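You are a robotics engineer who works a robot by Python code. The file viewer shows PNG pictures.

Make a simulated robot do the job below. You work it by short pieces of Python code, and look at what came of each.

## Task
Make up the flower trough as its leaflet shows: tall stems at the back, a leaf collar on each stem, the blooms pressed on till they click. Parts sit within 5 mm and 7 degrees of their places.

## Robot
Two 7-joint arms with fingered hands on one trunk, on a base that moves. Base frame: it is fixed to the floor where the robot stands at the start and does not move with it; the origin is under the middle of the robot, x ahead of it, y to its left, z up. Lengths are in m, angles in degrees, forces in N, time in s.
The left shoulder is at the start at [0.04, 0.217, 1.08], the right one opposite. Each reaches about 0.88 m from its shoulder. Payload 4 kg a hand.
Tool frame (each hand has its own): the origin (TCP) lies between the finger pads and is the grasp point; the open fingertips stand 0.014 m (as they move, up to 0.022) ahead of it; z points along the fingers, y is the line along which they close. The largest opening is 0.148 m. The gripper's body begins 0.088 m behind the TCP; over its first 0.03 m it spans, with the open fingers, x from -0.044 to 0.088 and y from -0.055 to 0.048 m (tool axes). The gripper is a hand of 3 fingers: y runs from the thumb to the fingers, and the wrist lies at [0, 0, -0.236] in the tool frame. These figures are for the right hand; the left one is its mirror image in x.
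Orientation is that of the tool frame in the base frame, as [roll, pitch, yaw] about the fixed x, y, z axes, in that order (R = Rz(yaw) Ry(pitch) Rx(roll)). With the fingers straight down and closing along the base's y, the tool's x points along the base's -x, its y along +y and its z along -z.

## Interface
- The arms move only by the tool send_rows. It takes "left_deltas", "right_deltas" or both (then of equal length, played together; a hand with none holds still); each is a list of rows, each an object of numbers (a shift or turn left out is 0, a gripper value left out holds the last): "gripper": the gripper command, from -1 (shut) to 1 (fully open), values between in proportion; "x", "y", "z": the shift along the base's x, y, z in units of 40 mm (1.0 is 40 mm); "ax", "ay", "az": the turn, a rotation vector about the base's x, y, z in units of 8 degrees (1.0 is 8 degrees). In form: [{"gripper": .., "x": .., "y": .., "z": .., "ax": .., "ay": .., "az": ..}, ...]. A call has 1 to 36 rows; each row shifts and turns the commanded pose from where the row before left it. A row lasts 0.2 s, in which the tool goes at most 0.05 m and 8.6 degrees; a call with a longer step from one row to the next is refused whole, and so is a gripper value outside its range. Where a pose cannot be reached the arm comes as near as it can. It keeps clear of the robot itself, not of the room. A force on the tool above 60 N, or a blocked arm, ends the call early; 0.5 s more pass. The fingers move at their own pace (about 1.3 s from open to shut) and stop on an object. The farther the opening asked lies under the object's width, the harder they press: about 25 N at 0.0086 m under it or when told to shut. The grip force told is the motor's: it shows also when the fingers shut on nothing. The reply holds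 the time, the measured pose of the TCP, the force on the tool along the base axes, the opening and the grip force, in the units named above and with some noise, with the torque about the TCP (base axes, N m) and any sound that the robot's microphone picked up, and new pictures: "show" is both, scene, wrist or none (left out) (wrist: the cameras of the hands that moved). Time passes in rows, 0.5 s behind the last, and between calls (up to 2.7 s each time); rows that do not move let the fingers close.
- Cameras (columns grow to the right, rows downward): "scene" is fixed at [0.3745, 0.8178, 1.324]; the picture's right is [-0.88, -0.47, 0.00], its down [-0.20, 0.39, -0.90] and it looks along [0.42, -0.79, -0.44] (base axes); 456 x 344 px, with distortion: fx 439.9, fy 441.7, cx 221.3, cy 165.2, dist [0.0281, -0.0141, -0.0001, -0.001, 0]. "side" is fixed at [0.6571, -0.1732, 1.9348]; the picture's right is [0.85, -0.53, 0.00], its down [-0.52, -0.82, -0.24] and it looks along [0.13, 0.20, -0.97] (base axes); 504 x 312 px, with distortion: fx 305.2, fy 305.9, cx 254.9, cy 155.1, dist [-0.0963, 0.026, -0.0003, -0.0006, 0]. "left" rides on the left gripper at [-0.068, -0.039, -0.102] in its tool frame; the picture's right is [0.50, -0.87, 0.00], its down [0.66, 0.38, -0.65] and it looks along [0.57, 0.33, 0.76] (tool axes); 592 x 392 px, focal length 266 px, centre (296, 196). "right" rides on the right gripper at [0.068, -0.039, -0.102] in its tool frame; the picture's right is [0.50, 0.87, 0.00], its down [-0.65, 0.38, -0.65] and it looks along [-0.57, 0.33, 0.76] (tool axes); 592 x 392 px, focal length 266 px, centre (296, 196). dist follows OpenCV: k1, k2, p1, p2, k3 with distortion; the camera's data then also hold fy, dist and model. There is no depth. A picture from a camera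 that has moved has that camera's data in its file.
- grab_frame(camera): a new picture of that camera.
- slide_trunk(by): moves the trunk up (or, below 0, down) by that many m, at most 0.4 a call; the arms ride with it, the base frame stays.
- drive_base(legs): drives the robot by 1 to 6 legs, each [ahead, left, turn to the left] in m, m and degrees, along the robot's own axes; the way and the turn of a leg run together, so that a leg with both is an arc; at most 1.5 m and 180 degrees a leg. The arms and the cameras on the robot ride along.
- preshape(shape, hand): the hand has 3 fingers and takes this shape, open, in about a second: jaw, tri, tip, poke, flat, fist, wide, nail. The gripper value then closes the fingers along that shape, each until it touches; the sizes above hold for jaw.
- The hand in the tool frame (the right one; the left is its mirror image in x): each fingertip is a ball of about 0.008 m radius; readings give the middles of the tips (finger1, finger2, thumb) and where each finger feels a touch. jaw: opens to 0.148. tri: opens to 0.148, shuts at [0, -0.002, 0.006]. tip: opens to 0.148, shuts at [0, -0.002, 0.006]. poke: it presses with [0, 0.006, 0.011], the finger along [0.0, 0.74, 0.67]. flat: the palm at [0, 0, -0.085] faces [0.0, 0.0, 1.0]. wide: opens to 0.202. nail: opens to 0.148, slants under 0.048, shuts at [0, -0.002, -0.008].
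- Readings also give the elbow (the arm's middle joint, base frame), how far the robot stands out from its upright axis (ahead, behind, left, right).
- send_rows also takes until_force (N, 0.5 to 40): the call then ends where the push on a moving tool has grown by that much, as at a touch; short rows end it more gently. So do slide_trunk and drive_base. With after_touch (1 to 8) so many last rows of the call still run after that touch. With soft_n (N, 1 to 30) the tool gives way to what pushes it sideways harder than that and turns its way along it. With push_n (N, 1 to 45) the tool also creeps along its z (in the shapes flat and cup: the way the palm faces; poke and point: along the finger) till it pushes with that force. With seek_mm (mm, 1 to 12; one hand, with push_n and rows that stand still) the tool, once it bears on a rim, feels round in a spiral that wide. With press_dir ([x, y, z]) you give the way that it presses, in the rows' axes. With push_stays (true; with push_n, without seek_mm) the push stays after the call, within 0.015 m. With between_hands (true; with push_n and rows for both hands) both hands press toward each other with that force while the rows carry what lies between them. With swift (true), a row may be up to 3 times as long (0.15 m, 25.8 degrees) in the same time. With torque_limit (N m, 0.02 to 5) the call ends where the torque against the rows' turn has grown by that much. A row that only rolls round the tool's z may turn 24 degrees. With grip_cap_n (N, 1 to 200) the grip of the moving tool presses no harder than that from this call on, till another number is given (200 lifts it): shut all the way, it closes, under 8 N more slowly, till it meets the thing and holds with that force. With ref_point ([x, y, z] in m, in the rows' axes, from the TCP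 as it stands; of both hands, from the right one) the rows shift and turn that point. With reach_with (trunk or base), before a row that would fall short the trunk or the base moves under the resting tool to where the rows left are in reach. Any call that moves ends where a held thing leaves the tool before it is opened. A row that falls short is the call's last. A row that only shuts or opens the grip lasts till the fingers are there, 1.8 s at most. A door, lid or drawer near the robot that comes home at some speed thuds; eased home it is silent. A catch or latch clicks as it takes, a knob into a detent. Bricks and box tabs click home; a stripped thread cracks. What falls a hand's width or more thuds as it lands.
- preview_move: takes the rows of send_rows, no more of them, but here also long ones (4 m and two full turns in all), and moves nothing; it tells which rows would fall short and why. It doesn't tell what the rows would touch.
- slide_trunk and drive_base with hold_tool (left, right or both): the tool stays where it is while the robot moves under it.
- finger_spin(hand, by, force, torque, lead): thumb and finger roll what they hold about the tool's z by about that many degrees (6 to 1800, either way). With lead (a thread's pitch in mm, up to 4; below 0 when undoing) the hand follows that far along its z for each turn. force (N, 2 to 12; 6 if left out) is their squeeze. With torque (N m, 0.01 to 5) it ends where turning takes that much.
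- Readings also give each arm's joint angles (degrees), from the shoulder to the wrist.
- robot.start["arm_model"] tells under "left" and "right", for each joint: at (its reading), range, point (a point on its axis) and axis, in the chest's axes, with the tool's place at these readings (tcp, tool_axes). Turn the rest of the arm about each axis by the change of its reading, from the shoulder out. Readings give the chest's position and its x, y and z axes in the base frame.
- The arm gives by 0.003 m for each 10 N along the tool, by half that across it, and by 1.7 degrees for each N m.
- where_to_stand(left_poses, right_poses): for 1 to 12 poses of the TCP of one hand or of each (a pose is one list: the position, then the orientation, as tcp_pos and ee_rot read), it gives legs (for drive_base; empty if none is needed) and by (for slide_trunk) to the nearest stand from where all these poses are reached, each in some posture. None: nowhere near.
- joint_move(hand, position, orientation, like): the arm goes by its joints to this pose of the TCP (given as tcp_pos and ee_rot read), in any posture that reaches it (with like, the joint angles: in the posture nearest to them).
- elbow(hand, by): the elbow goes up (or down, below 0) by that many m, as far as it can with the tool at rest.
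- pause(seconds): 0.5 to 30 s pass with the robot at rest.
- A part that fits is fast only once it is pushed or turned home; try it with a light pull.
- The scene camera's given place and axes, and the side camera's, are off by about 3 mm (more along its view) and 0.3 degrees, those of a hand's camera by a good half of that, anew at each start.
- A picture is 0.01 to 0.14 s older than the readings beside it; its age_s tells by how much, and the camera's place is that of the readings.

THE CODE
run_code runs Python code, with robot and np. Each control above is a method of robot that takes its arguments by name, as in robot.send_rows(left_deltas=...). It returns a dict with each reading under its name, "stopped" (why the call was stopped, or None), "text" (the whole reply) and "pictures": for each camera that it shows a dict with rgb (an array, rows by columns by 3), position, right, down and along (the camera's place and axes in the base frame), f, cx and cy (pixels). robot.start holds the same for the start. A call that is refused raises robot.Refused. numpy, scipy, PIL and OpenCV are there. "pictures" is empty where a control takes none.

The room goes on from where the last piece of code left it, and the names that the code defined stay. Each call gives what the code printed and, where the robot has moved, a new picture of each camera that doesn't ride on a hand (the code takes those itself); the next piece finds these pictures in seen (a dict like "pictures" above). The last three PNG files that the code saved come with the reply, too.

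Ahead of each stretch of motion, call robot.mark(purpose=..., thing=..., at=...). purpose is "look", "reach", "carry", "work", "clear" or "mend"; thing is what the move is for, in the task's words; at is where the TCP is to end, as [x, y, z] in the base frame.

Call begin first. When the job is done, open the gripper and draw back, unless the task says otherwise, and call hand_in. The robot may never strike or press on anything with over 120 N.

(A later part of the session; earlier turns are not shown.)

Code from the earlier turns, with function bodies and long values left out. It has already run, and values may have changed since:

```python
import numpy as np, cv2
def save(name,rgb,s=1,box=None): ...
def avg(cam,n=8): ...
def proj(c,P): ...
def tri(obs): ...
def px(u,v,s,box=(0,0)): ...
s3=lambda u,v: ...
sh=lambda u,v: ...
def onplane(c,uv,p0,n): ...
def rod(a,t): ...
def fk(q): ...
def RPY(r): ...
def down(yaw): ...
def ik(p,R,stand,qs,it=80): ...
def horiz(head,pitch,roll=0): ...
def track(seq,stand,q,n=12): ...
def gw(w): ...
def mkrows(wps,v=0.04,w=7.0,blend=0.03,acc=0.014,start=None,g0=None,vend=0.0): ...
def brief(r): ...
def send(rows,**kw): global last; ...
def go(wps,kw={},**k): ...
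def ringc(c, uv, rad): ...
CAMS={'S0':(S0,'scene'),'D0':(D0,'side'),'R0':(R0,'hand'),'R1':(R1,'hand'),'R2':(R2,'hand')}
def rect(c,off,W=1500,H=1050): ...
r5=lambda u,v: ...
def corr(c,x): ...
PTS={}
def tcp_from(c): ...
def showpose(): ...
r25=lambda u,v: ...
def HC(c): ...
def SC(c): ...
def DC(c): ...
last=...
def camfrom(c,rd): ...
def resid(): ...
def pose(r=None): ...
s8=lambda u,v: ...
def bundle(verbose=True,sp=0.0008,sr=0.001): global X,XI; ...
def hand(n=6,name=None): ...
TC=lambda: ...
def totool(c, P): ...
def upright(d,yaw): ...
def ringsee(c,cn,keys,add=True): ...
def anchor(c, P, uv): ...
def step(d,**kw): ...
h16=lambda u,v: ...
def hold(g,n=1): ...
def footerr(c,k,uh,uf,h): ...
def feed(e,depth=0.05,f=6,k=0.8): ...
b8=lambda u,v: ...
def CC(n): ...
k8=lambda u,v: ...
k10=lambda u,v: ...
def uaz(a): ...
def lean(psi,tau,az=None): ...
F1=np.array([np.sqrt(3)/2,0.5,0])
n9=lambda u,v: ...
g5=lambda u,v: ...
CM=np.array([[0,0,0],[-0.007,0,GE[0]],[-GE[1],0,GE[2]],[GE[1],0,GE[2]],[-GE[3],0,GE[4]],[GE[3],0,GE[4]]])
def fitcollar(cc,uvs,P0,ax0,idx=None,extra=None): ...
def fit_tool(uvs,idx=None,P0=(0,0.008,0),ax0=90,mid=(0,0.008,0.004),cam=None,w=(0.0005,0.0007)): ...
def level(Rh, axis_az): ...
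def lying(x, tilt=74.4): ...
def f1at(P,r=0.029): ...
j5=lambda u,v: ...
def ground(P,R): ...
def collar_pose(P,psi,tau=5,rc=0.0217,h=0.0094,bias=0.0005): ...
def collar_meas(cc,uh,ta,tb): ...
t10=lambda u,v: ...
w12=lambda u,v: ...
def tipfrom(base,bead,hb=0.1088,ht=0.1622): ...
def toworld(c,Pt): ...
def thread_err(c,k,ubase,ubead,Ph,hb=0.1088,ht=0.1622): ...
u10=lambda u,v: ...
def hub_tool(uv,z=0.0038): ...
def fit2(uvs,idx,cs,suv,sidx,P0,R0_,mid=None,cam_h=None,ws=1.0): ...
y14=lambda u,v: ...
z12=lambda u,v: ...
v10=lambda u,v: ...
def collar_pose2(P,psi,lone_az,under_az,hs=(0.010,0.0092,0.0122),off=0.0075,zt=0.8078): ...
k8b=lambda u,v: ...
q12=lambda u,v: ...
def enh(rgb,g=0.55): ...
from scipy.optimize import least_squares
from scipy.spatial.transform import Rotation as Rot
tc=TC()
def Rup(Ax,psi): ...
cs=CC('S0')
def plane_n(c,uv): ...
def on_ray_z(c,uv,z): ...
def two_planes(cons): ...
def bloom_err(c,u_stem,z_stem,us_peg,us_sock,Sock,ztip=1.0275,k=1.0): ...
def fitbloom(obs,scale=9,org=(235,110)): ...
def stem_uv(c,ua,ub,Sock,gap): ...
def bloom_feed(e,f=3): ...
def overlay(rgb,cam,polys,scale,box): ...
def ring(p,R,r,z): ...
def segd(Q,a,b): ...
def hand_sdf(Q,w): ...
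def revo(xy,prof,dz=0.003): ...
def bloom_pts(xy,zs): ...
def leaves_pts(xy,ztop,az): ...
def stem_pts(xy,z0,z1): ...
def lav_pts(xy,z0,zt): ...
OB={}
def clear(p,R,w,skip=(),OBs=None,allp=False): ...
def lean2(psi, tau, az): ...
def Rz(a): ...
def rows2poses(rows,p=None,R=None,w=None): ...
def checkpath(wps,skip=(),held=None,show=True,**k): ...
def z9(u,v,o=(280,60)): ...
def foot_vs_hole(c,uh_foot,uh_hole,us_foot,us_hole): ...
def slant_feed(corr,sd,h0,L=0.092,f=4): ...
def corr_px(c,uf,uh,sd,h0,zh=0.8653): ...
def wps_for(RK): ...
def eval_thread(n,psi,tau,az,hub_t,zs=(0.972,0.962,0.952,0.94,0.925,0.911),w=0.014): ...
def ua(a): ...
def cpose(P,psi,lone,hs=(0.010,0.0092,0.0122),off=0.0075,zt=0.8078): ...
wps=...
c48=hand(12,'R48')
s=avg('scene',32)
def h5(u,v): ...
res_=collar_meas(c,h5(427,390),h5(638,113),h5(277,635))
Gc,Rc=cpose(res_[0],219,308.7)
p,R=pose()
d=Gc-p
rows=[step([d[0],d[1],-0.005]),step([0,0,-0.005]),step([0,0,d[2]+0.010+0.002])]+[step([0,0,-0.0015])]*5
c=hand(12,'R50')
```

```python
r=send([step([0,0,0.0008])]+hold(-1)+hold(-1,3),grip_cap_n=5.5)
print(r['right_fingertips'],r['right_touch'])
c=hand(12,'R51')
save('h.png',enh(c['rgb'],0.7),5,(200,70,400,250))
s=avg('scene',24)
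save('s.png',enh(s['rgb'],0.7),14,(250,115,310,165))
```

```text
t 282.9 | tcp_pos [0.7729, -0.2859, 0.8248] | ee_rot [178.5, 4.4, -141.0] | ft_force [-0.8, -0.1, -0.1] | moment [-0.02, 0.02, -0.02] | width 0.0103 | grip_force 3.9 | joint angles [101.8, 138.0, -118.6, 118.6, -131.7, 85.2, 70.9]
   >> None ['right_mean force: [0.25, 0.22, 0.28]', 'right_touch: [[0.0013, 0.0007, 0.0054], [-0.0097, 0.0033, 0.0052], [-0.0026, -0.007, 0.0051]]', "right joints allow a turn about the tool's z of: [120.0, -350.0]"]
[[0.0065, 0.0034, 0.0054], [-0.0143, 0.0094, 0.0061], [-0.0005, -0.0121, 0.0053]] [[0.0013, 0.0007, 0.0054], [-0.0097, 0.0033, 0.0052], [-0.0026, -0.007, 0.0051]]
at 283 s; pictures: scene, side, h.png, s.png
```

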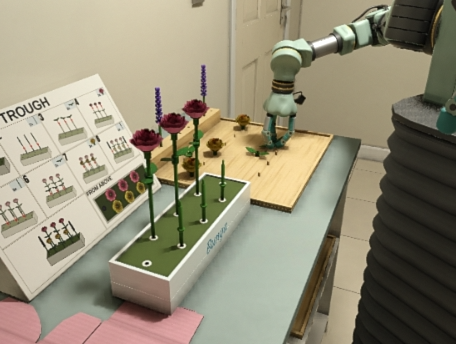

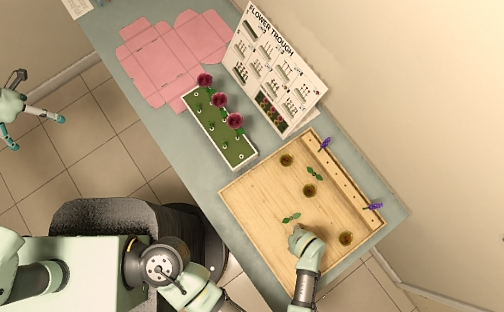

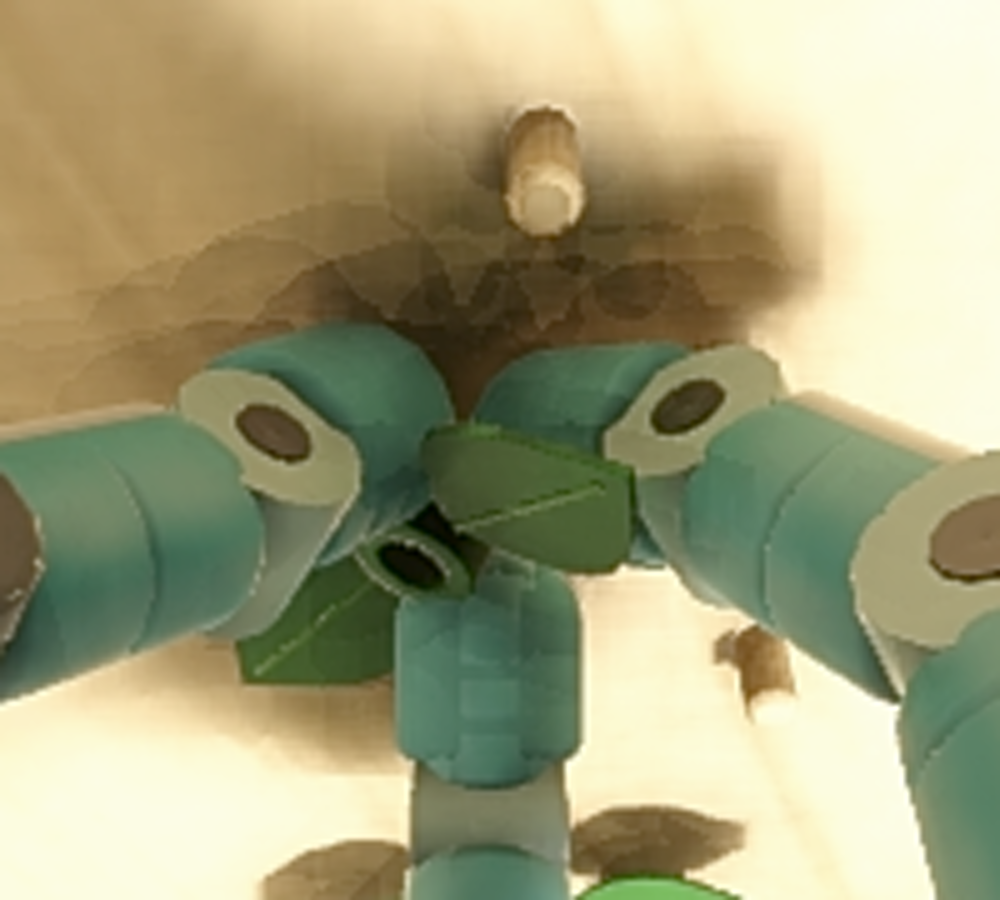

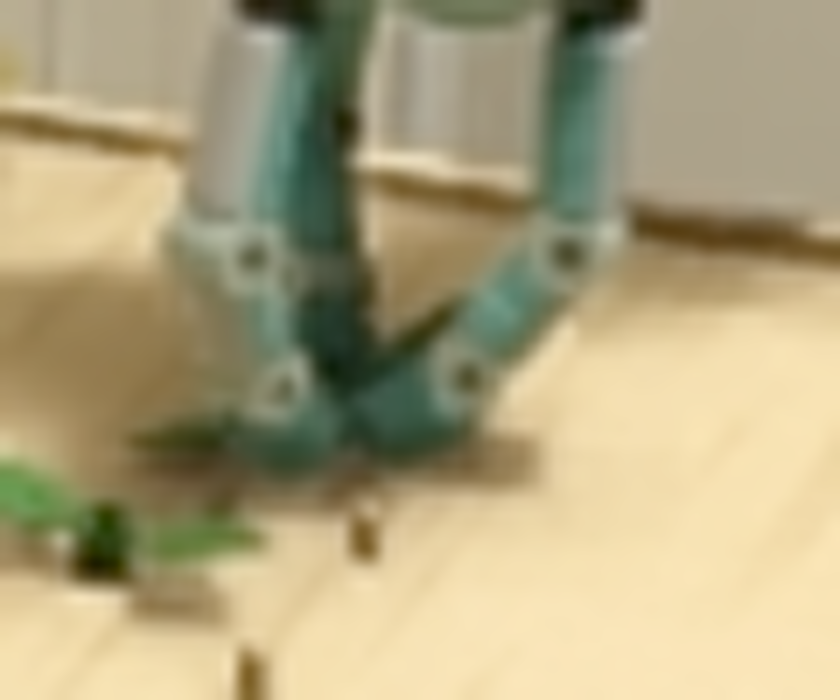

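```python
def fitc(c,obs,sobs=None,x0=None,verbose=True,hubr=None):
    p,R=pose()
    def model(x): return Rot.from_rotvec(x[:3]).as_matrix(),x[3:]
    def res(x):
        Rm,P=model(x); Q=CM@Rm.T+P; out=[]
        for i,uv in obs.items(): out+=list(np.ravel(proj(tc,Q[i]))-np.ravel(uv))
        if sobs:
            for i,uv in sobs.items(): out+=list((np.ravel(proj(cs,p+R@Q[i]))-np.ravel(uv))*1.0)
        hubc=P+Rm@np.array([0,0,-0.006])
        for t in last['right_fingertips']: out.append(min(0,np.linalg.norm(np.array(t)-hubc)-0.0125)/0.002)
        out.append((hubc[2]-0.005)/0.003)
        return np.array(out)
    best=None
    for a in range(0,360,45):
        R0=Rz(a)@np.diag([1,-1,-1.])
        s_=least_squares(res,np.r_[Rot.from_matrix(R0).as_rotvec(),0,0,0] if x0 is None else x0,x_scale=[1,1,1,.01,.01,.01])
        if best is None or s_.cost<best.cost: best=s_
        if x0 is not None: break
    Rm,P=model(best.x)
    if verbose: print('hub top',P,'up',Rm[:,2],'tilt',np.degrees(np.arccos(-Rm[2,2])),'x axis',Rm[:,0],'res',np.round(best.fun,1))
    return Rm,P,best.x
Rh,Ph,xh=fitc(c,{0:h5(413,565),2:h5(603,487),4:h5(634,472),3:h5(255,673),5:h5(243,685)},{4:px(462,305,14,(250,115)),5:px(130,440,14,(250,115))})
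def lev(Rh,az):
    # hand orientation that holds the collar level with its +x axis at azimuth az
    return Rz(az)@Rh.T
def describe(R_):
    z=R_[:,2]; f1=R_@F1
    return dict(lean=round(np.degrees(np.arccos(-z[2])),1),az=round(np.degrees(np.arctan2(-z[1],-z[0]))%360),psi=round((np.degrees(np.arctan2(f1[1],f1[0]))+30)%360))
for az in range(-80,110,15):
    R_=lev(Rh,az); out=[]
    for n in ('F1','F2','F3'):
        P=np.array(PTS[n])
        cl=[clear(np.array([P[0],P[1],z])-R_@Ph,R_,0.012,skip=('stem'+n,)) for z in (0.972,0.96,0.945,0.93,0.911)]
        out.append((min(cl),cl[-1][0]))
    print(az,describe(R_),out)
```

```text
hub top [-0.0073 -0.0035  0.0025] up [-0.4294 -0.2612 -0.8645] tilt 30.174590727159647 x axis [-0.8797 -0.0955  0.4658] res [ 0.1  0.4 -0.  -0.1 -0.   0.   0.2  0.2 -0.3 -0.3  0.8 -0.4 -0.2  0.7  0.   0.  -0.6  0.9]
-80 {'lean': np.float64(30.2), 'az': 78, 'psi': 109} [((-10.9, 'pinkB1', 'f2'), -9.9), ((-25.9, 'pinkB1', 'palm'), -25.9), ((-25.9, 'pinkB2', 'palm'), -25.9)]
-65 {'lean': np.float64(30.2), 'az': 93, 'psi': 124} [((-9.4, 'leafB1', 'f2'), -6.2), ((-11.8, 'pinkB1', 'palm'), -8.9), ((-11.9, 'pinkB2', 'palm'), -11.6)]
-50 {'lean': np.float64(30.2), 'az': 108, 'psi': 139} [((-7.6, 'leafB1', 'f2'), 2.9), ((2.3, 'pinkB1', 'palm'), 8.9), ((-6.9, 'leafB3', 'f2'), 3.9)]
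-35 {'lean': np.float64(30.2), 'az': 123, 'psi': 154} [((-4.4, 'leafB1', 'f2'), 12.1), ((12.6, 'leafB2', 'f2'), 18.7), ((-3.1, 'leafB3', 'f2'), 13.0)]
-20 {'lean': np.float64(30.2), 'az': 138, 'psi': 169} [((4.6, 'leafB1', 'f2'), 20.9), ((21.6, 'leafB2', 'f2'), 29.4), ((5.9, 'leafB3', 'f2'), 21.7)]
-5 {'lean': np.float64(30.2), 'az': 153, 'psi': 184} [((14.7, 'leafB1', 'f2'), 29.4), ((30.2, 'pinkB2', 'f2'), 31.9), ((15.9, 'leafB3', 'f2'), 29.9)]
10 {'lean': np.float64(30.2), 'az': 168, 'psi': 199} [((21.2, 'leafB1', 'f2'), 36.3), ((30.5, 'stemF1', 'f2'), 30.5), ((22.3, 'leafB3', 'f2'), 30.3)]
25 {'lean': np.float64(30.2), 'az': 183, 'psi': 214} [((27.0, 'leafB1', 'f2'), 30.9), ((25.1, 'leafB2', 'th'), 30.8), ((28.1, 'leafB3', 'f2'), 31.2)]
40 {'lean': np.float64(30.2), 'az': 198, 'psi': 229} [((30.4, 'stemF2', 'th'), 30.4), ((19.0, 'leafB2', 'th'), 30.2), ((33.9, 'leafB3', 'f2'), 36.7)]
55 {'lean': np.float64(30.2), 'az': 213, 'psi': 244} [((29.2, 'leafB1', 'th'), 32.4), ((12.4, 'leafB2', 'th'), 27.2), ((28.0, 'leafB3', 'th'), 34.7)]
70 {'lean': np.float64(30.2), 'az': 228, 'psi': 259} [((19.3, 'leafB1', 'th'), 28.8), ((2.3, 'leafB2', 'th'), 18.7), ((18.0, 'leafB3', 'th'), 28.7)]
85 {'lean': np.float64(30.2), 'az': 243, 'psi': 274} [((7.5, 'leafB2', 'cam'), 7.5), ((-6.2, 'leafB2', 'th'), 10.0), ((9.1, 'leafB3', 'th'), 21.2)]
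100 {'lean': np.float64(30.2), 'az': 258, 'psi': 289} [((-15.2, 'leafB2', 'cam'), -15.2), ((-12.8, 'pinkB3', 'cam'), -8.6), ((4.1, 'leafB3', 'th'), 11.1)]
at 283 s; pictures: none, as the robot has not moved
```

```python
from scipy.spatial.transform import Slerp
def slerp(A,B,t): return Slerp([0,1],Rot.from_matrix([A,B]))(t).as_matrix()
def collar_held(Rh,Ph):
    P=leaves_pts((0,0),0.0,0); P=np.vstack([P,revo((0,0),[(0.0065,0),(0.0065,-0.012)])])
    return P@Rh.T+Ph
held=collar_held(Rh,Ph)
p,R=pose()
Rw=lev(Rh,56); top=np.array([0.7215,0.2152,0.9525])
H=top+[0,0,0.012+0.008]-Rw@Ph; print(H,describe(Rw))
Rm=lean2(228,16,185)
wps=[(p+[0,0,0.04],R,None,0.014),((0.79,-0.15,0.95),R,None),((0.785,-0.01,1.0),lean2(222,10,170),None),((0.708,0.075,1.0),Rm,None,0.03),(H+[-0.012,-0.025,0.016],Rw,None,0.03),(H,Rw,None,0.012)]
res=checkpath(wps,held=held,blend=0.02); print([(x[1][0],x[2]) for x in res])
```

```text
[0.7151 0.21   0.9706] {'lean': np.float64(30.2), 'az': 214, 'psi': 245}
24 rows; worst: [([0.715, 0.21, 0.971], (6.1, 'stemF2', 'f1'), 7), ([0.712, 0.204, 0.974], (9.8, 'stemF2', 'f2'), 10), ([0.708, 0.195, 0.98], (17.3, 'stemF2', 'f2'), 18)]
held worst [([0.715, 0.21, 0.971], (6.1, 'stemF2', 'f1'), 7), ([0.712, 0.204, 0.974], (9.8, 'stemF2', 'f2'), 10)]
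every row is in reach
right fingertips at the last pose, as now bent (base frame): [[0.712, 0.21, 0.963], [0.714, 0.229, 0.97], [0.727, 0.207, 0.97]]
[(89.7, 106), (92.4, 106), (97.3, 104), (104.3, 98), (106.2, 85), (102.5, 77), (103.0, 77), (107.1, 88), (119.2, 108), (124.3, 116), (89.9, 117), (63.0, 84), (41.1, 60), (28.1, 40), (27.2, 29), (32.4, 28), (34.9, 29), (29.9, 24), (20.2, 24), (18.7, 24), (20.9, 26), (17.3, 18), (9.8, 10), (6.1, 7)]
at 283 s; pictures: scene, side
```

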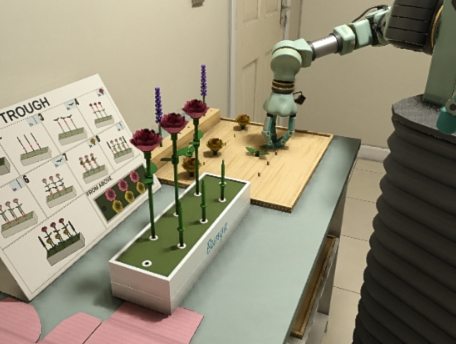

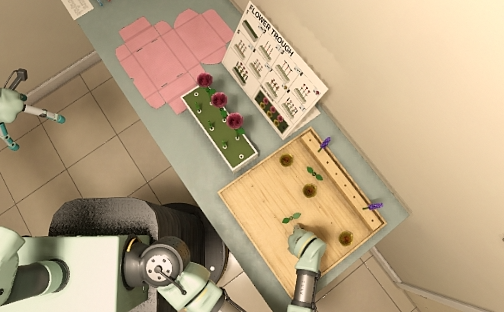

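```python
H=H+[0,0,0.003]
wps=[(p+[0,0,0.04],R,None,0.014),((0.79,-0.15,0.95),R,None),((0.785,-0.01,1.0),lean2(222,10,170),None),((0.708,0.075,1.0),Rm,None,0.03),(H+[-0.012,-0.025,0.014],Rw,None,0.03),(H,Rw,None,0.012)]
robot.mark(purpose='carry',thing='leaf collar',at=(H+[0,0,-0.063]).tolist())
r=go(wps,blend=0.02)
print(r['right_fingertips'],r['right_touch'])
c=hand(16,'R52'); s=avg('scene',24)
save('h.png',enh(c['rgb'],0.7),5,(220,30,420,250))
save('s.png',enh(s['rgb'],0.6),12,(165,140,240,230))
```

```text
t 288.2 | tcp_pos [0.7148, 0.212, 0.9735] | ee_rot [-163.3, 25.9, -110.6] | ft_force [1.0, -0.5, -0.3] | moment [0.01, 0.01, -0.02] | width 0.0103 | grip_force 5.1 | joint angles [90.5, 54.4, -96.0, 134.0, -161.4, 115.0, 126.2]
   >> None ['right_touch: [[0.0007, -0.0001, 0.0048], [-0.0105, 0.0031, 0.0045], [-0.0027, -0.0072, 0.0048]]', "right joints allow a turn about the tool's z of: [50.0, -330.0]"]
[[0.0067, 0.0035, 0.0039], [-0.0134, 0.0079, 0.004], [-0.0005, -0.0121, 0.0053]] [[0.0007, -0.0001, 0.0048], [-0.0105, 0.0031, 0.0045], [-0.0027, -0.0072, 0.0048]]
at 288 s; pictures: scene, side, h.png, s.png
```

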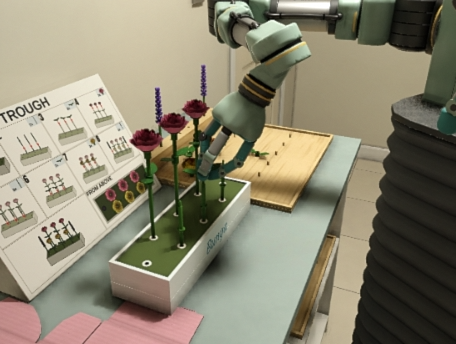

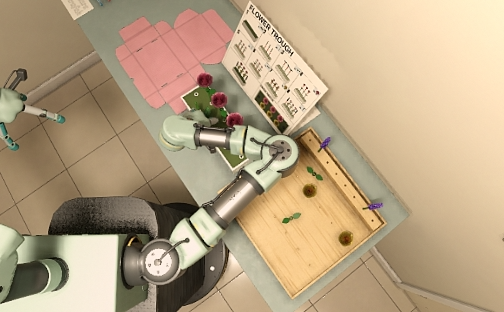

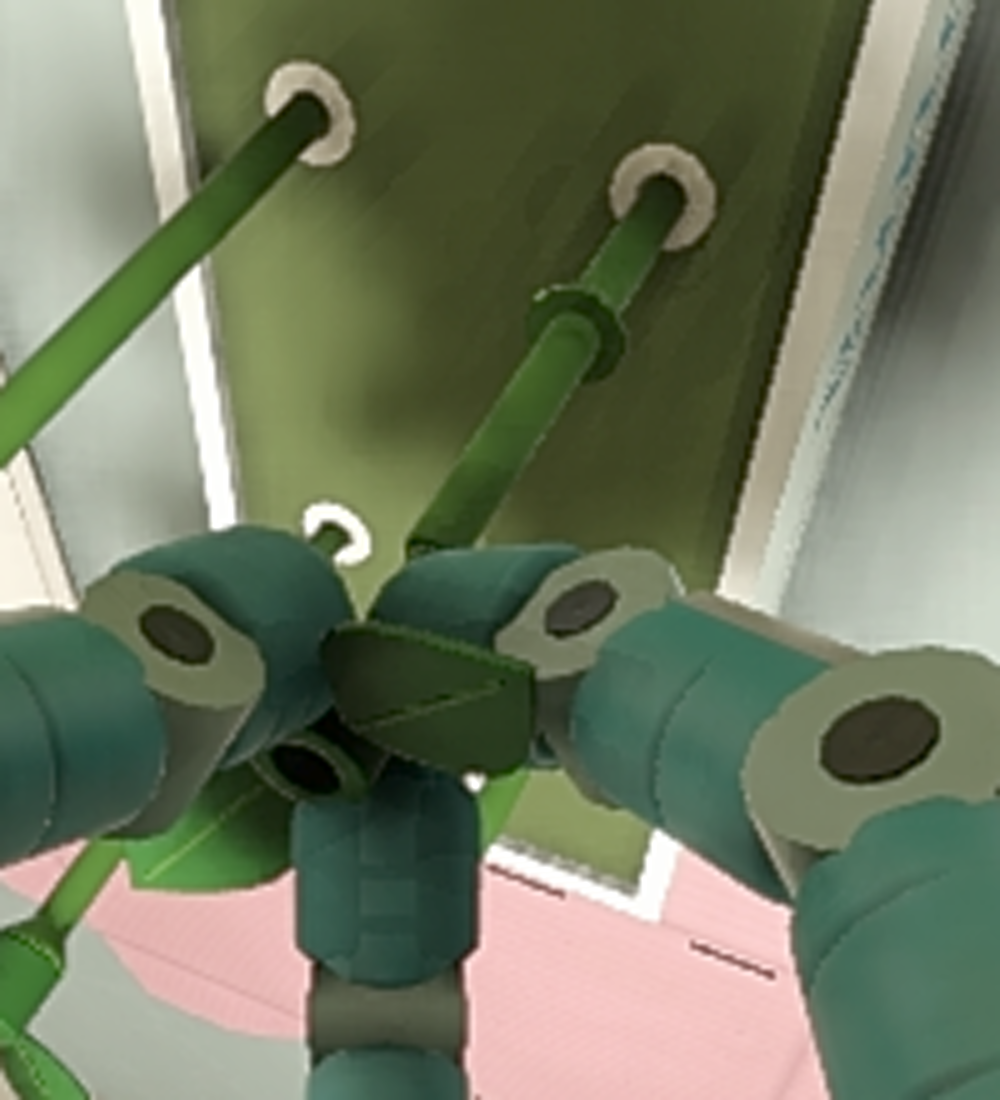

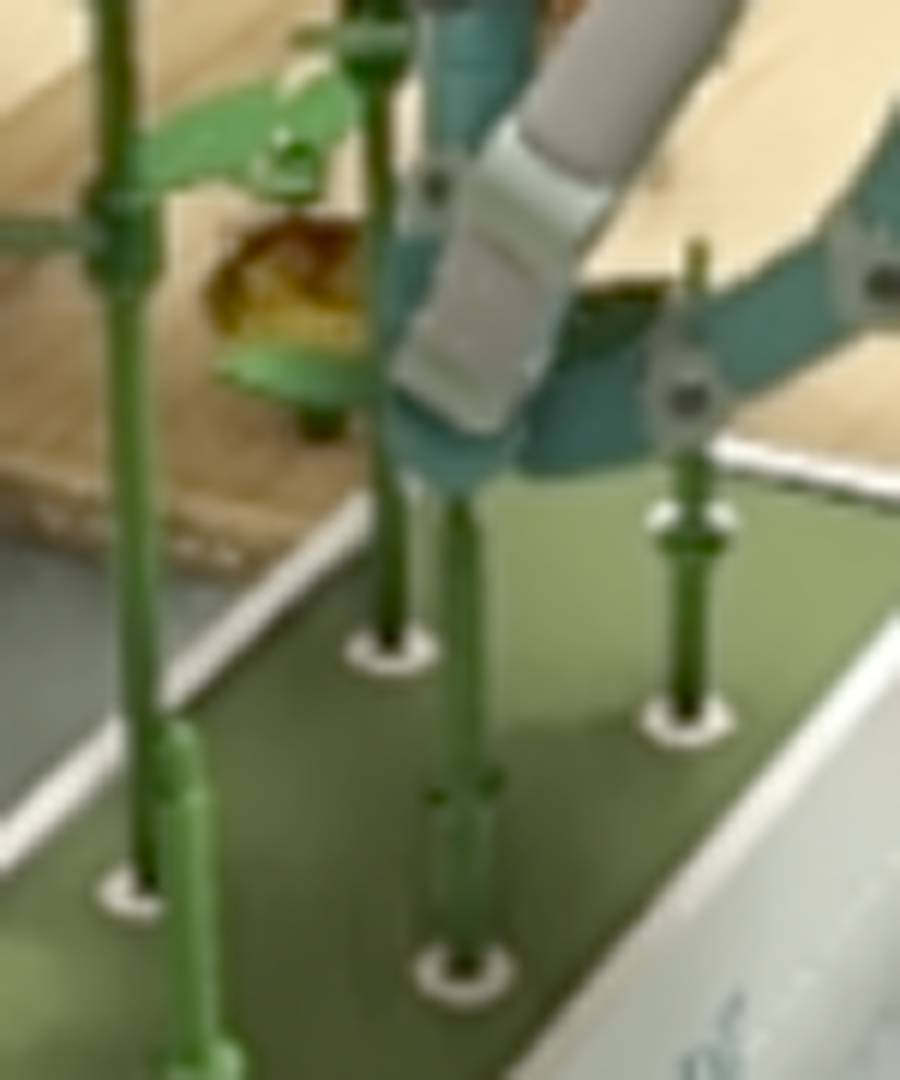

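```python
def joint_collar(n,holes,bead,shoulder,obs,sobs,stop,x0,top0=None,extra_top=None):
    p,R=pose(); B=np.array(PTS[n]); zt=0.9528
    def parts(x):
        return p+x[6:9],Rot.from_rotvec(x[:3]).as_matrix(),x[3:6],np.array([x[9],x[10],zt])
    def res(x):
        pp,Rm,P,T=parts(x); Q=CM@Rm.T+P; out=[]
        tl=lambda W:(np.asarray(W)-pp)@R
        for i,uv in obs.items(): out+=list((np.ravel(proj(tc,Q[i]))-np.ravel(uv))/0.5)
        for i,uv in sobs.items(): out+=list((np.ravel(proj(cs,pp+R@Q[i]))-np.ravel(uv))/0.6)
        for k,uv in holes.items(): out+=list((np.ravel(proj(tc,tl(PTS[k])))-np.ravel(uv))/0.5)
        at=lambda z:B+(T-B)*(z-B[2])/(zt-B[2])
        if bead is not None: out+=list((np.ravel(proj(tc,tl(at(x[11]))))-np.ravel(bead))/0.5)
        if shoulder is not None: out+=list((np.ravel(proj(tc,tl(at(0.9442))))-np.ravel(shoulder))/1.0)
        if stop is not None: out.append((np.ravel(proj(cs,T))[0]-np.ravel(stop)[0])/0.25)
        out.append((x[11]-0.8985)/0.0007)
        out+=list(x[6:9]/0.0013)
        out+=list((T[:2]-(B[:2] if top0 is None else top0[:2]))/(0.002 if top0 is None else 0.0008))
        hubc=P+Rm@np.array([0,0,-0.006])
        out.append((hubc[2]-0.006)/0.003)
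        return np.array(out)
    s_=least_squares(res,np.r_[x0,0,0,0,B[:2],0.8985],x_scale=[1,1,1]+[.01]*9)
    pp,Rm,P,T=parts(s_.x); up=R@Rm[:,2]; bot=pp+R@P-0.012*up
    print('res',np.round(s_.fun,1)); print('hand off',s_.x[6:9],'hub top tool',P,'up world',up,'leaf az',np.degrees(np.arctan2(*(R@Rm[:,0])[1::-1])),'bead z',s_.x[11])
    cov=np.linalg.inv(s_.jac.T@s_.jac)
    print('stem top',T,'hub bottom',bot,'sd hub',np.sqrt(np.diag(cov))[3:6])
    return T-bot,Rm,P,s_.x[:6],up
def q5(u,v): return px(u,v,5,(220,30))
e,Rh,Ph,xh,up=joint_collar('F2',{'F2':q5(663,197),'B2':q5(310,113),'B1':q5(338,537)},q5(577,333),None,{0:q5(307,767),2:q5(503,682),4:q5(533,665),3:q5(143,877),5:q5(131,889)},{5:px(216,370,12,(165,140))},px(612,265,9,(135,150)),xh,top0=top)
print(e)
p,R=pose()
print('near tip in scene',(proj(cs,p+R@(Rh@CM[4]+Ph))-[165,140]+.5)*12)
save('h.png',enh(c['rgb'],0.5),12,(240,125,335,215))
```

```text
res [-0.   0.1 -0.4 -0.4  0.3  0.4  0.7  0.4 -0.6 -0.4  0.  -0.3  0.6  0.7  0.   0.2 -0.  -1.2 -0.3 -0.3  0.5  0.1 -0.7 -0.3 -1.7  0.5  0.7  0.6]
hand off [-0.0009 -0.0004 -0.0021] hub top tool [-0.0078 -0.004   0.0027] up world [-0.0153 -0.0308  0.9994] leaf az 55.82315541264654 bead z 0.8985950260349035
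stem top [0.7219 0.2157 0.9528] hub bottom [0.7211 0.2174 0.9615] sd hub [0.0008 0.0005 0.0012]
[ 0.0008 -0.0017 -0.0087]
near tip in scene [[683.7565 264.5479]]
at 288 s; pictures: h.png
```

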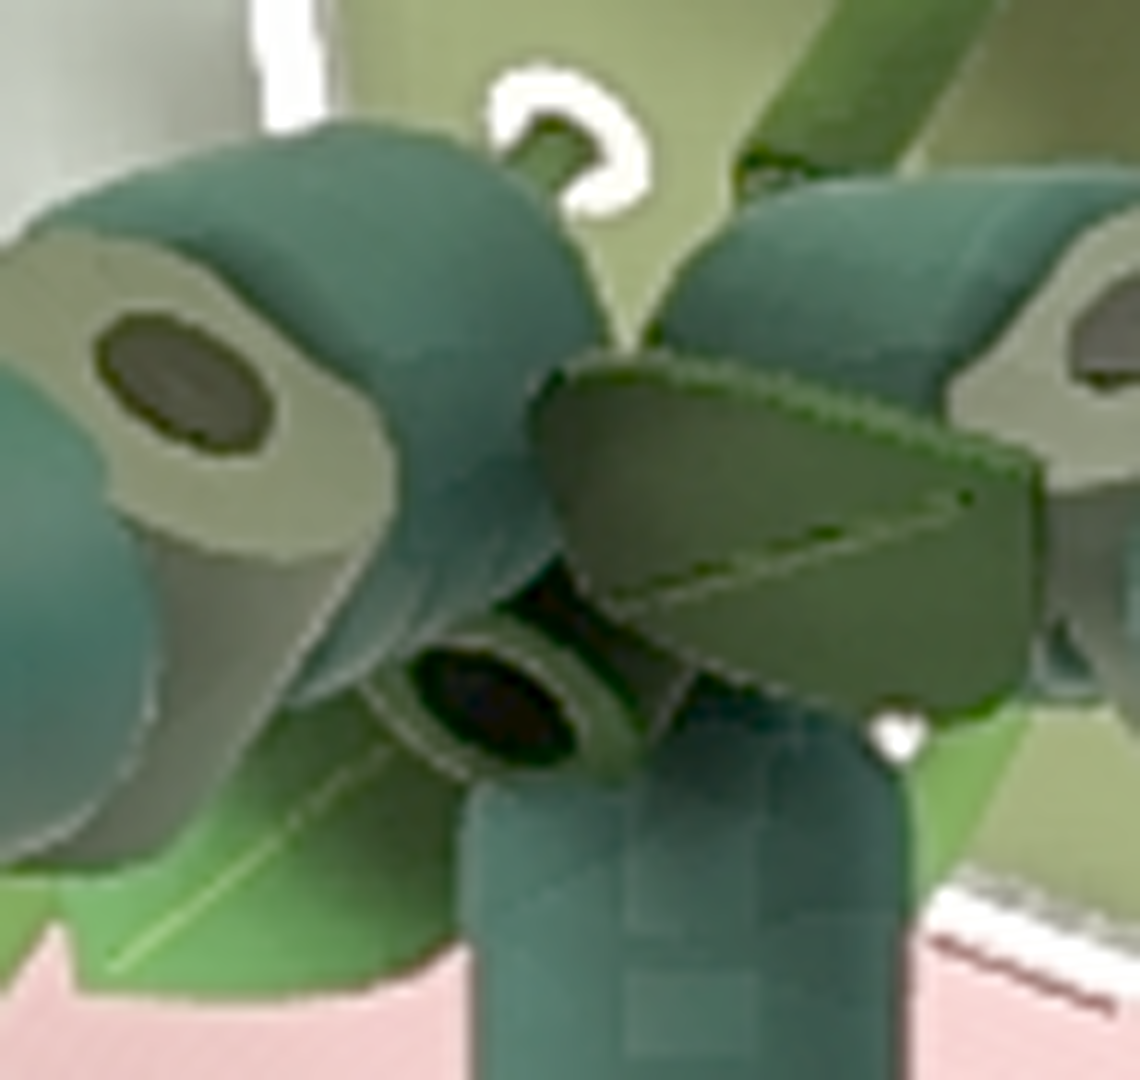

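```python
p0,R=pose()
robot.mark(purpose='work',thing='leaf collar',at=(p0+[0.001,-0.002,-0.062]).tolist())
rows=[step([0.0008,-0.0019,-0.001]),step([0,0,-0.003])]+[step([0,0,-0.0035])]*8
r=send(rows,until_force=2)
print(pose()[0]-p0)
c=hand(12,'R53'); s=avg('scene',16)
save('h.png',enh(c['rgb'],0.6),5,(220,30,420,250))
save('s.png',enh(s['rgb'],0.6),12,(165,140,240,230))
```

```text
t 290.7 | tcp_pos [0.7143, 0.2088, 0.9428] | ee_rot [-163.3, 25.9, -110.6] | ft_force [-0.2, -0.2, 0.3] | moment [0.02, 0.0, -0.01] | width 0.0103 | grip_force 5.8 | joint angles [86.6, 54.4, -98.6, 133.4, -165.2, 111.6, 129.3]
   >> None ['right_touch: [[0.0007, -0.0002, 0.0055], [-0.0103, 0.0028, 0.0043], [-0.0029, -0.007, 0.0055]]', "right joints allow a turn about the tool's z of: [40.0, -330.0]"]
[-0.0005 -0.0032 -0.0307]
at 291 s; pictures: scene, side, h.png, s.png
```

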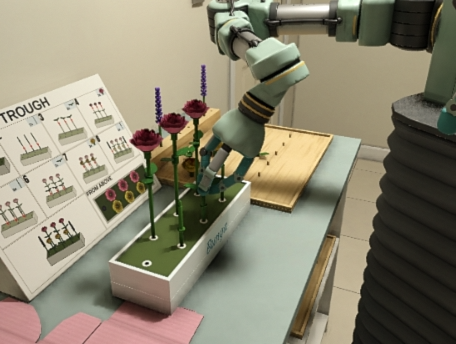

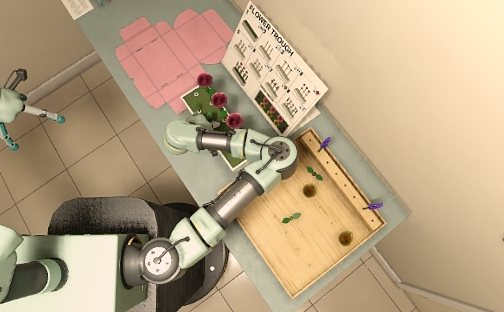

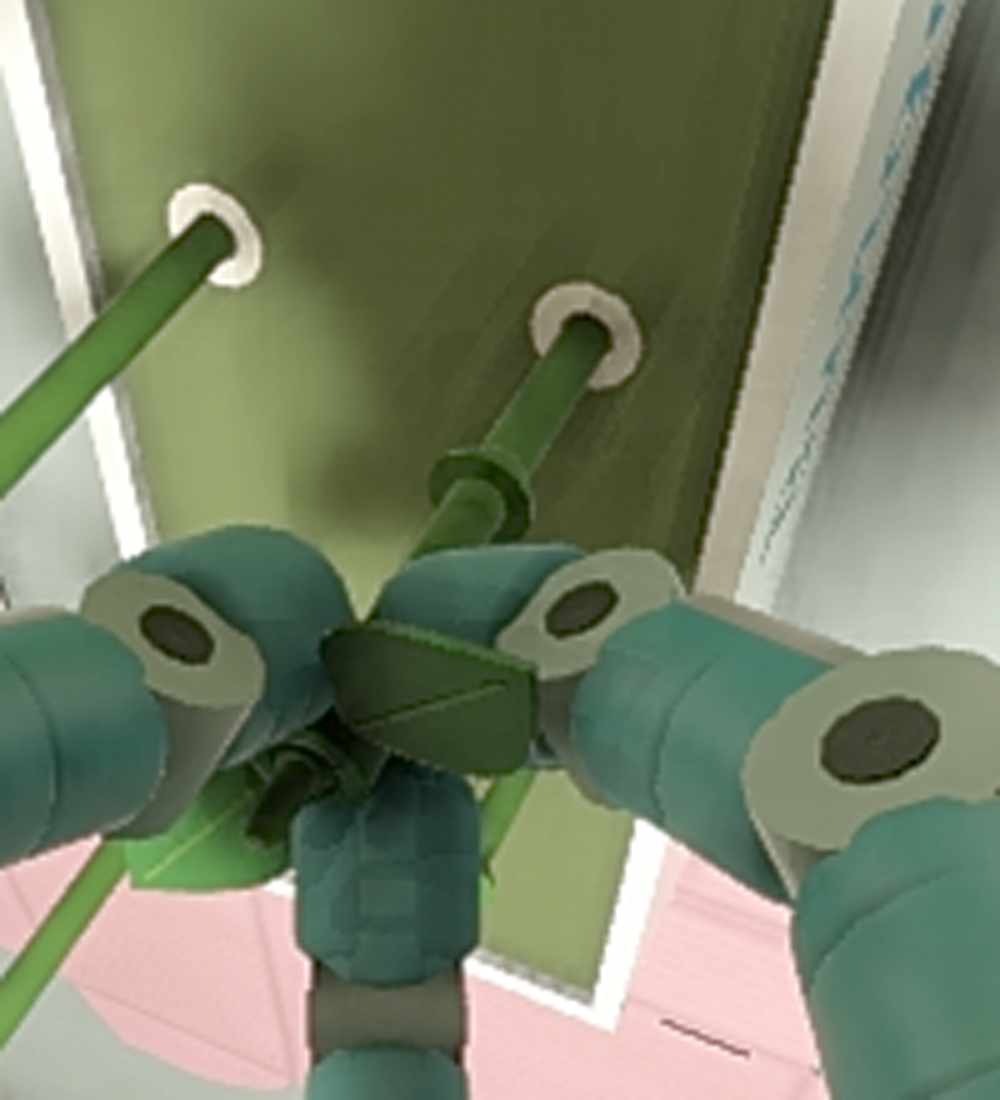

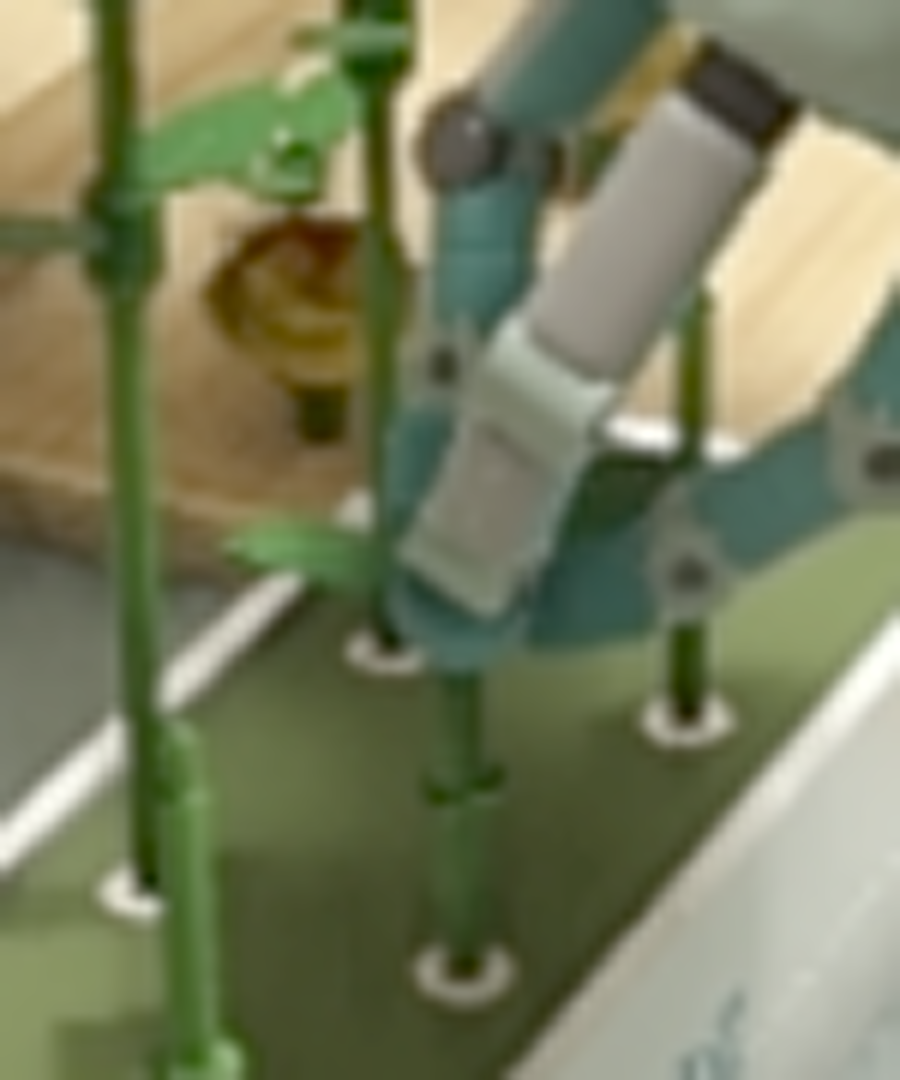

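```python
p0,R=pose()
hub=R@(Ph-0.006*Rh[:,2])
def twist_rows(R,hub,ang,dz,n):
    rows=[]; h=hub.copy()
    for i in range(n):
        h2=Rz(ang/n)@h; rows.append(dict(step(h-h2+[0,0,-dz/n]),az=ang/n/8)); h=h2
    return rows
rows=[step([0,0,-0.004])]+twist_rows(R,hub,17.5,0.022,5)+[step([0,0,-0.002])]*5
print([clear(a,b,0.012,skip=('stemF2',)) for a,b,_ in rows2poses(rows)][:8])
pv=robot.preview_move(right_deltas=rows)['text']; print(pv)
if 'every row is in reach' in pv:
    r=send(rows,until_force=2)
    print(pose()[0]-p0)
    c=hand(12,'R54'); s=avg('scene',16)
    save('h.png',enh(c['rgb'],0.6),5,(220,30,420,250))
    save('s.png',enh(s['rgb'],0.6),12,(165,140,240,230))
```

```text
[(13.6, 'leafB2', 'th'), (12.2, 'leafB2', 'th'), (11.8, 'leafB2', 'th'), (12.3, 'leafB2', 'th'), (13.0, 'leafB2', 'th'), (13.6, 'leafB2', 'th'), (14.8, 'leafB2', 'th'), (16.0, 'leafB2', 'th')]
every row is in reach
right fingertips at the last pose, as now bent (base frame): [[0.716, 0.205, 0.898], [0.713, 0.223, 0.905], [0.731, 0.207, 0.905]]
t 293.3 | tcp_pos [0.7171, 0.2078, 0.9121] | ee_rot [-163.0, 25.7, -93.4] | ft_force [-0.4, -0.1, 0.7] | moment [-0.01, 0.03, -0.03] | width 0.0103 | grip_force 5.6 | joint angles [84.6, 60.8, -101.7, 133.5, -162.3, 92.8, 120.0]
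   >> stopped in row 11 (right hand): the force on the tool changed by as much as was asked; the commanded pose now lies on the row's line, as far along as the tool got ['right_touch: [[0.0011, 0.0018, 0.007], [-0.0103, 0.0033, 0.0048], [-0.003, -0.007, 0.0042]]', "right joints allow a turn about the tool's z of: [60.0, -320.0]", "stopped in row 11 (right hand): the force on the tool changed by as much as was asked; the commanded pose now lies on the row's line, as far along as the tool got"]
[ 0.0028 -0.001  -0.0307]
at 293 s; pictures: scene, side, h.png, s.png
```

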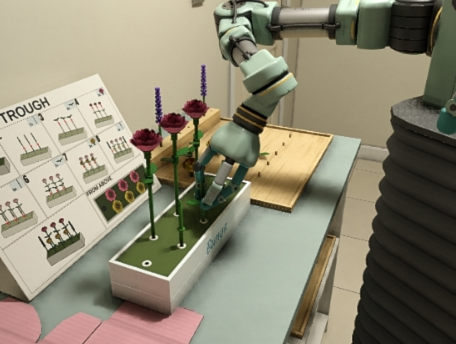

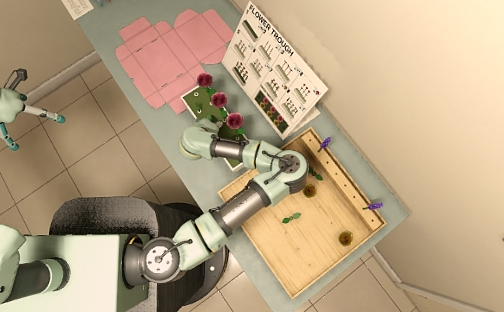

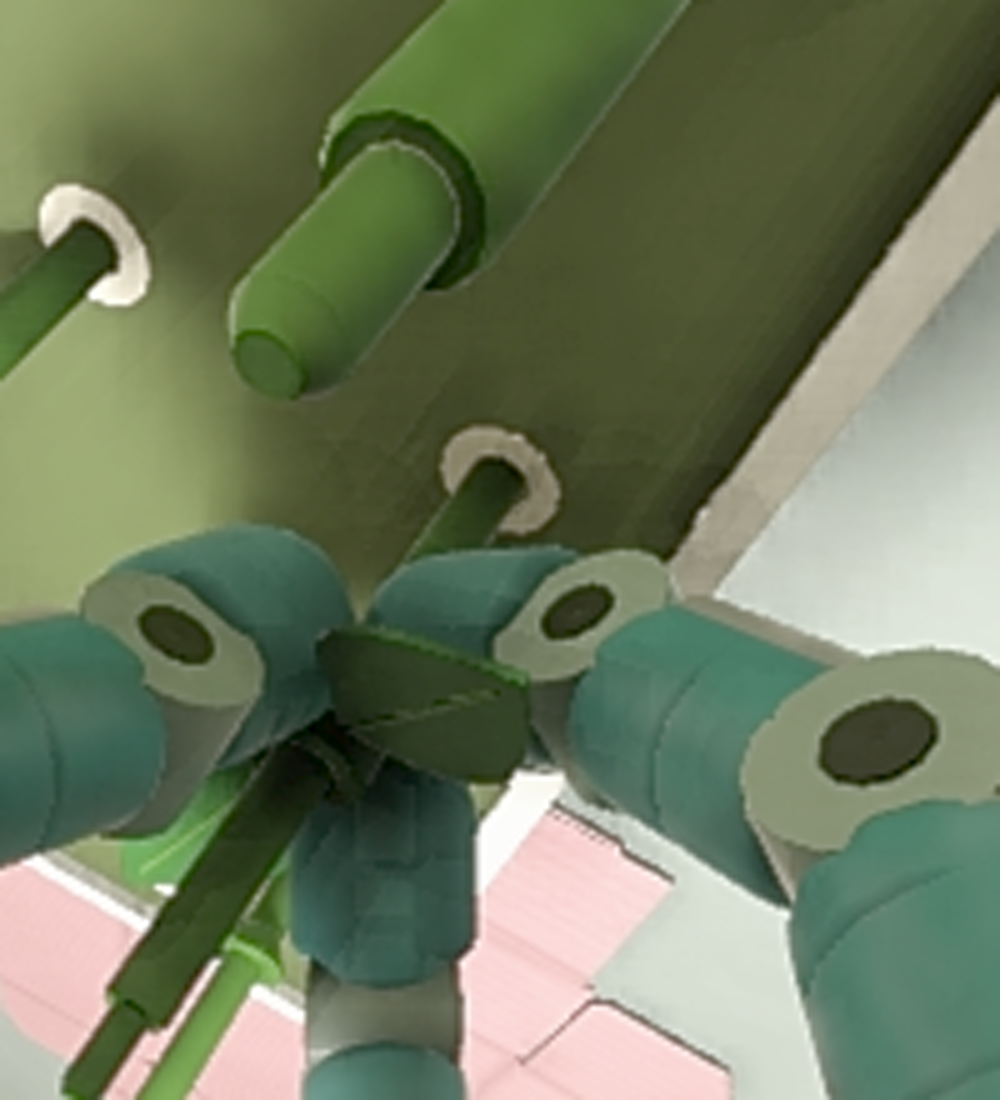

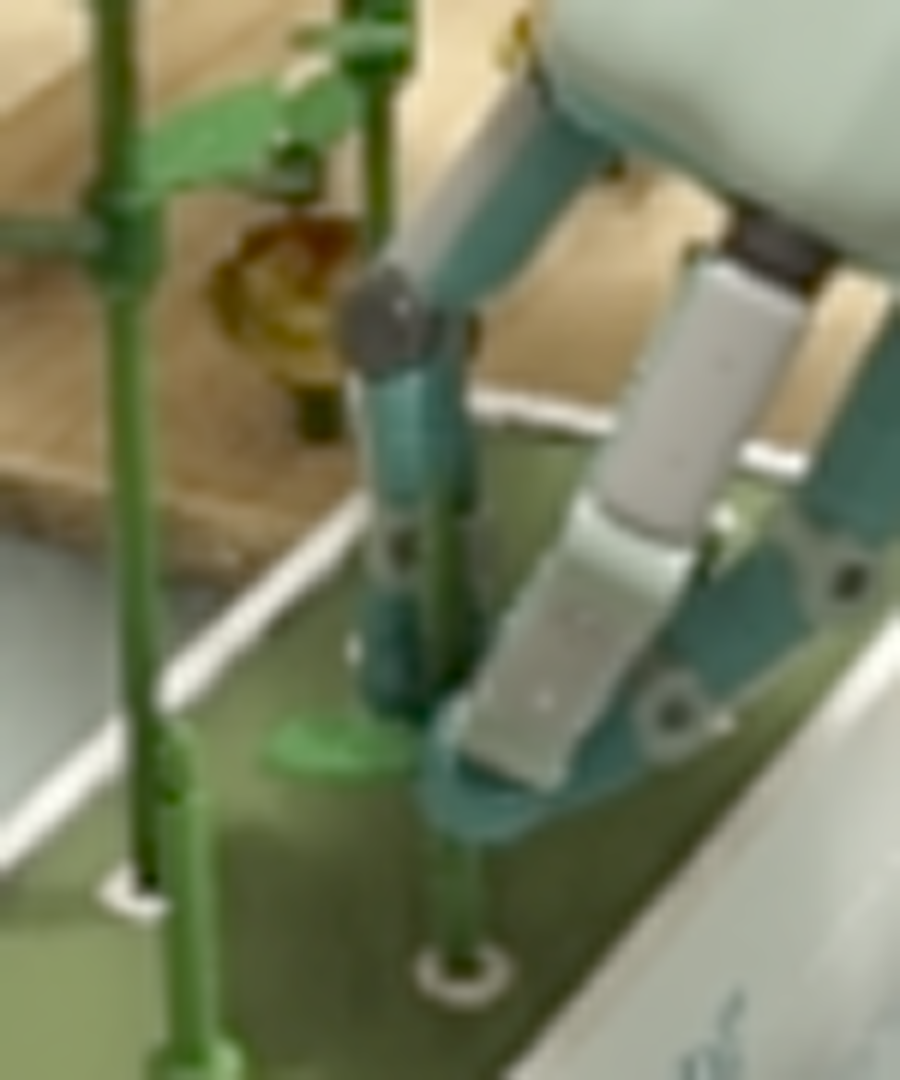

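```python
p,R=pose()
hubw=p+R@Ph; print(hubw)
OB['leafF2']=leaves_pts(hubw[:2],0.9117,73); OB['stemF2']=stem_pts(hubw[:2],0.865,0.953)
def best_exit(p,R,ws=(0.04,0.05,0.06,0.07),top=4):
    out=[]
    for w in ws:
        c0=clear(p,R,w)
        for az in range(150,290,20):
            for h,zz in ((0.0,0.01),(0.008,0.008),(0.014,0.008),(0.014,0.016),(0.02,0.012),(0.02,0.025)):
                m=p+ua(az)*h+[0,0,zz]; e_=m+[-0.008,0,0.035]; e2=e_+[-0.005,0,0.035]
                pts=[p+(m-p)*t for t in (0.5,1)]+[m+(e_-m)*t for t in (0.2,0.4,0.6,0.8,1)]+[e_+(e2-e_)*t for t in (0.5,1)]
                cl=min(clear(q,R,w) for q in pts)
                out.append((min(cl,c0),w,az,h,zz,c0))
                if h==0: pass
    out.sort(reverse=True)
    for w in ws: print([o for o in out if o[1]==w][:2])
near={k:v for k,v in OB.items() if k[-2:] in ('B2','F2','F3','B3','F1')}
OBall=OB; OB=near
best_exit(p,R)
OB=OBall
```

```text
[0.7222 0.2151 0.9142]
[((1.9, 'leafF2', 'f2'), 0.04, 250, 0.02, 0.012, (1.9, 'leafF2', 'f2')), ((1.9, 'leafF2', 'f2'), 0.04, 230, 0.02, 0.012, (1.9, 'leafF2', 'f2'))]
[((4.1, 'leafF2', 'f2'), 0.05, 250, 0.02, 0.012, (4.1, 'leafF2', 'f2')), ((4.1, 'leafF2', 'f2'), 0.05, 250, 0.014, 0.008, (4.1, 'leafF2', 'f2'))]
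[((6.9, 'leafF2', 'f2'), 0.06, 230, 0.02, 0.012, (6.9, 'leafF2', 'f2')), ((6.9, 'leafF2', 'f2'), 0.06, 210, 0.02, 0.025, (6.9, 'leafF2', 'f2'))]
[((8.1, 'leafB2', 'th'), 0.07, 210, 0.02, 0.012, (8.1, 'leafB2', 'th')), ((8.1, 'leafB2', 'th'), 0.07, 190, 0.02, 0.012, (8.1, 'leafB2', 'th'))]
at 293 s; pictures: none, as the robot has not moved
```

```python
c42=CAMS['R42'][0]
for uv,z in (((568,0),0.849),((700,250),0.849),((625,0),0.8078),((752,250),0.8078),((372,0),0.849),((590,270),0.849)):
    print(uv,z,on_ray_z(c42,px(*uv,2).ravel() if hasattr(px(*uv,2),'ravel') else px(*uv,2),z))
c24=CAMS['R24'][0]
save('a.png',enh(c24['rgb'],0.8),4,(0,0,300,280))
save('b.png',enh(c42['rgb'],0.8),3,(170,0,500,280))
```

```text
(568, 0) 0.849 [ 1.0037 -0.2777  0.849 ]
(700, 250) 0.849 [ 1.0038 -0.2056  0.849 ]
(625, 0) 0.8078 [ 1.0035 -0.2667  0.8078]
(752, 250) 0.8078 [ 1.0004 -0.1738  0.8078]
(372, 0) 0.849 [ 1.0463 -0.3023  0.849 ]
(590, 270) 0.849 [ 1.0394 -0.2133  0.849 ]
at 293 s; pictures: a.png, b.png
```

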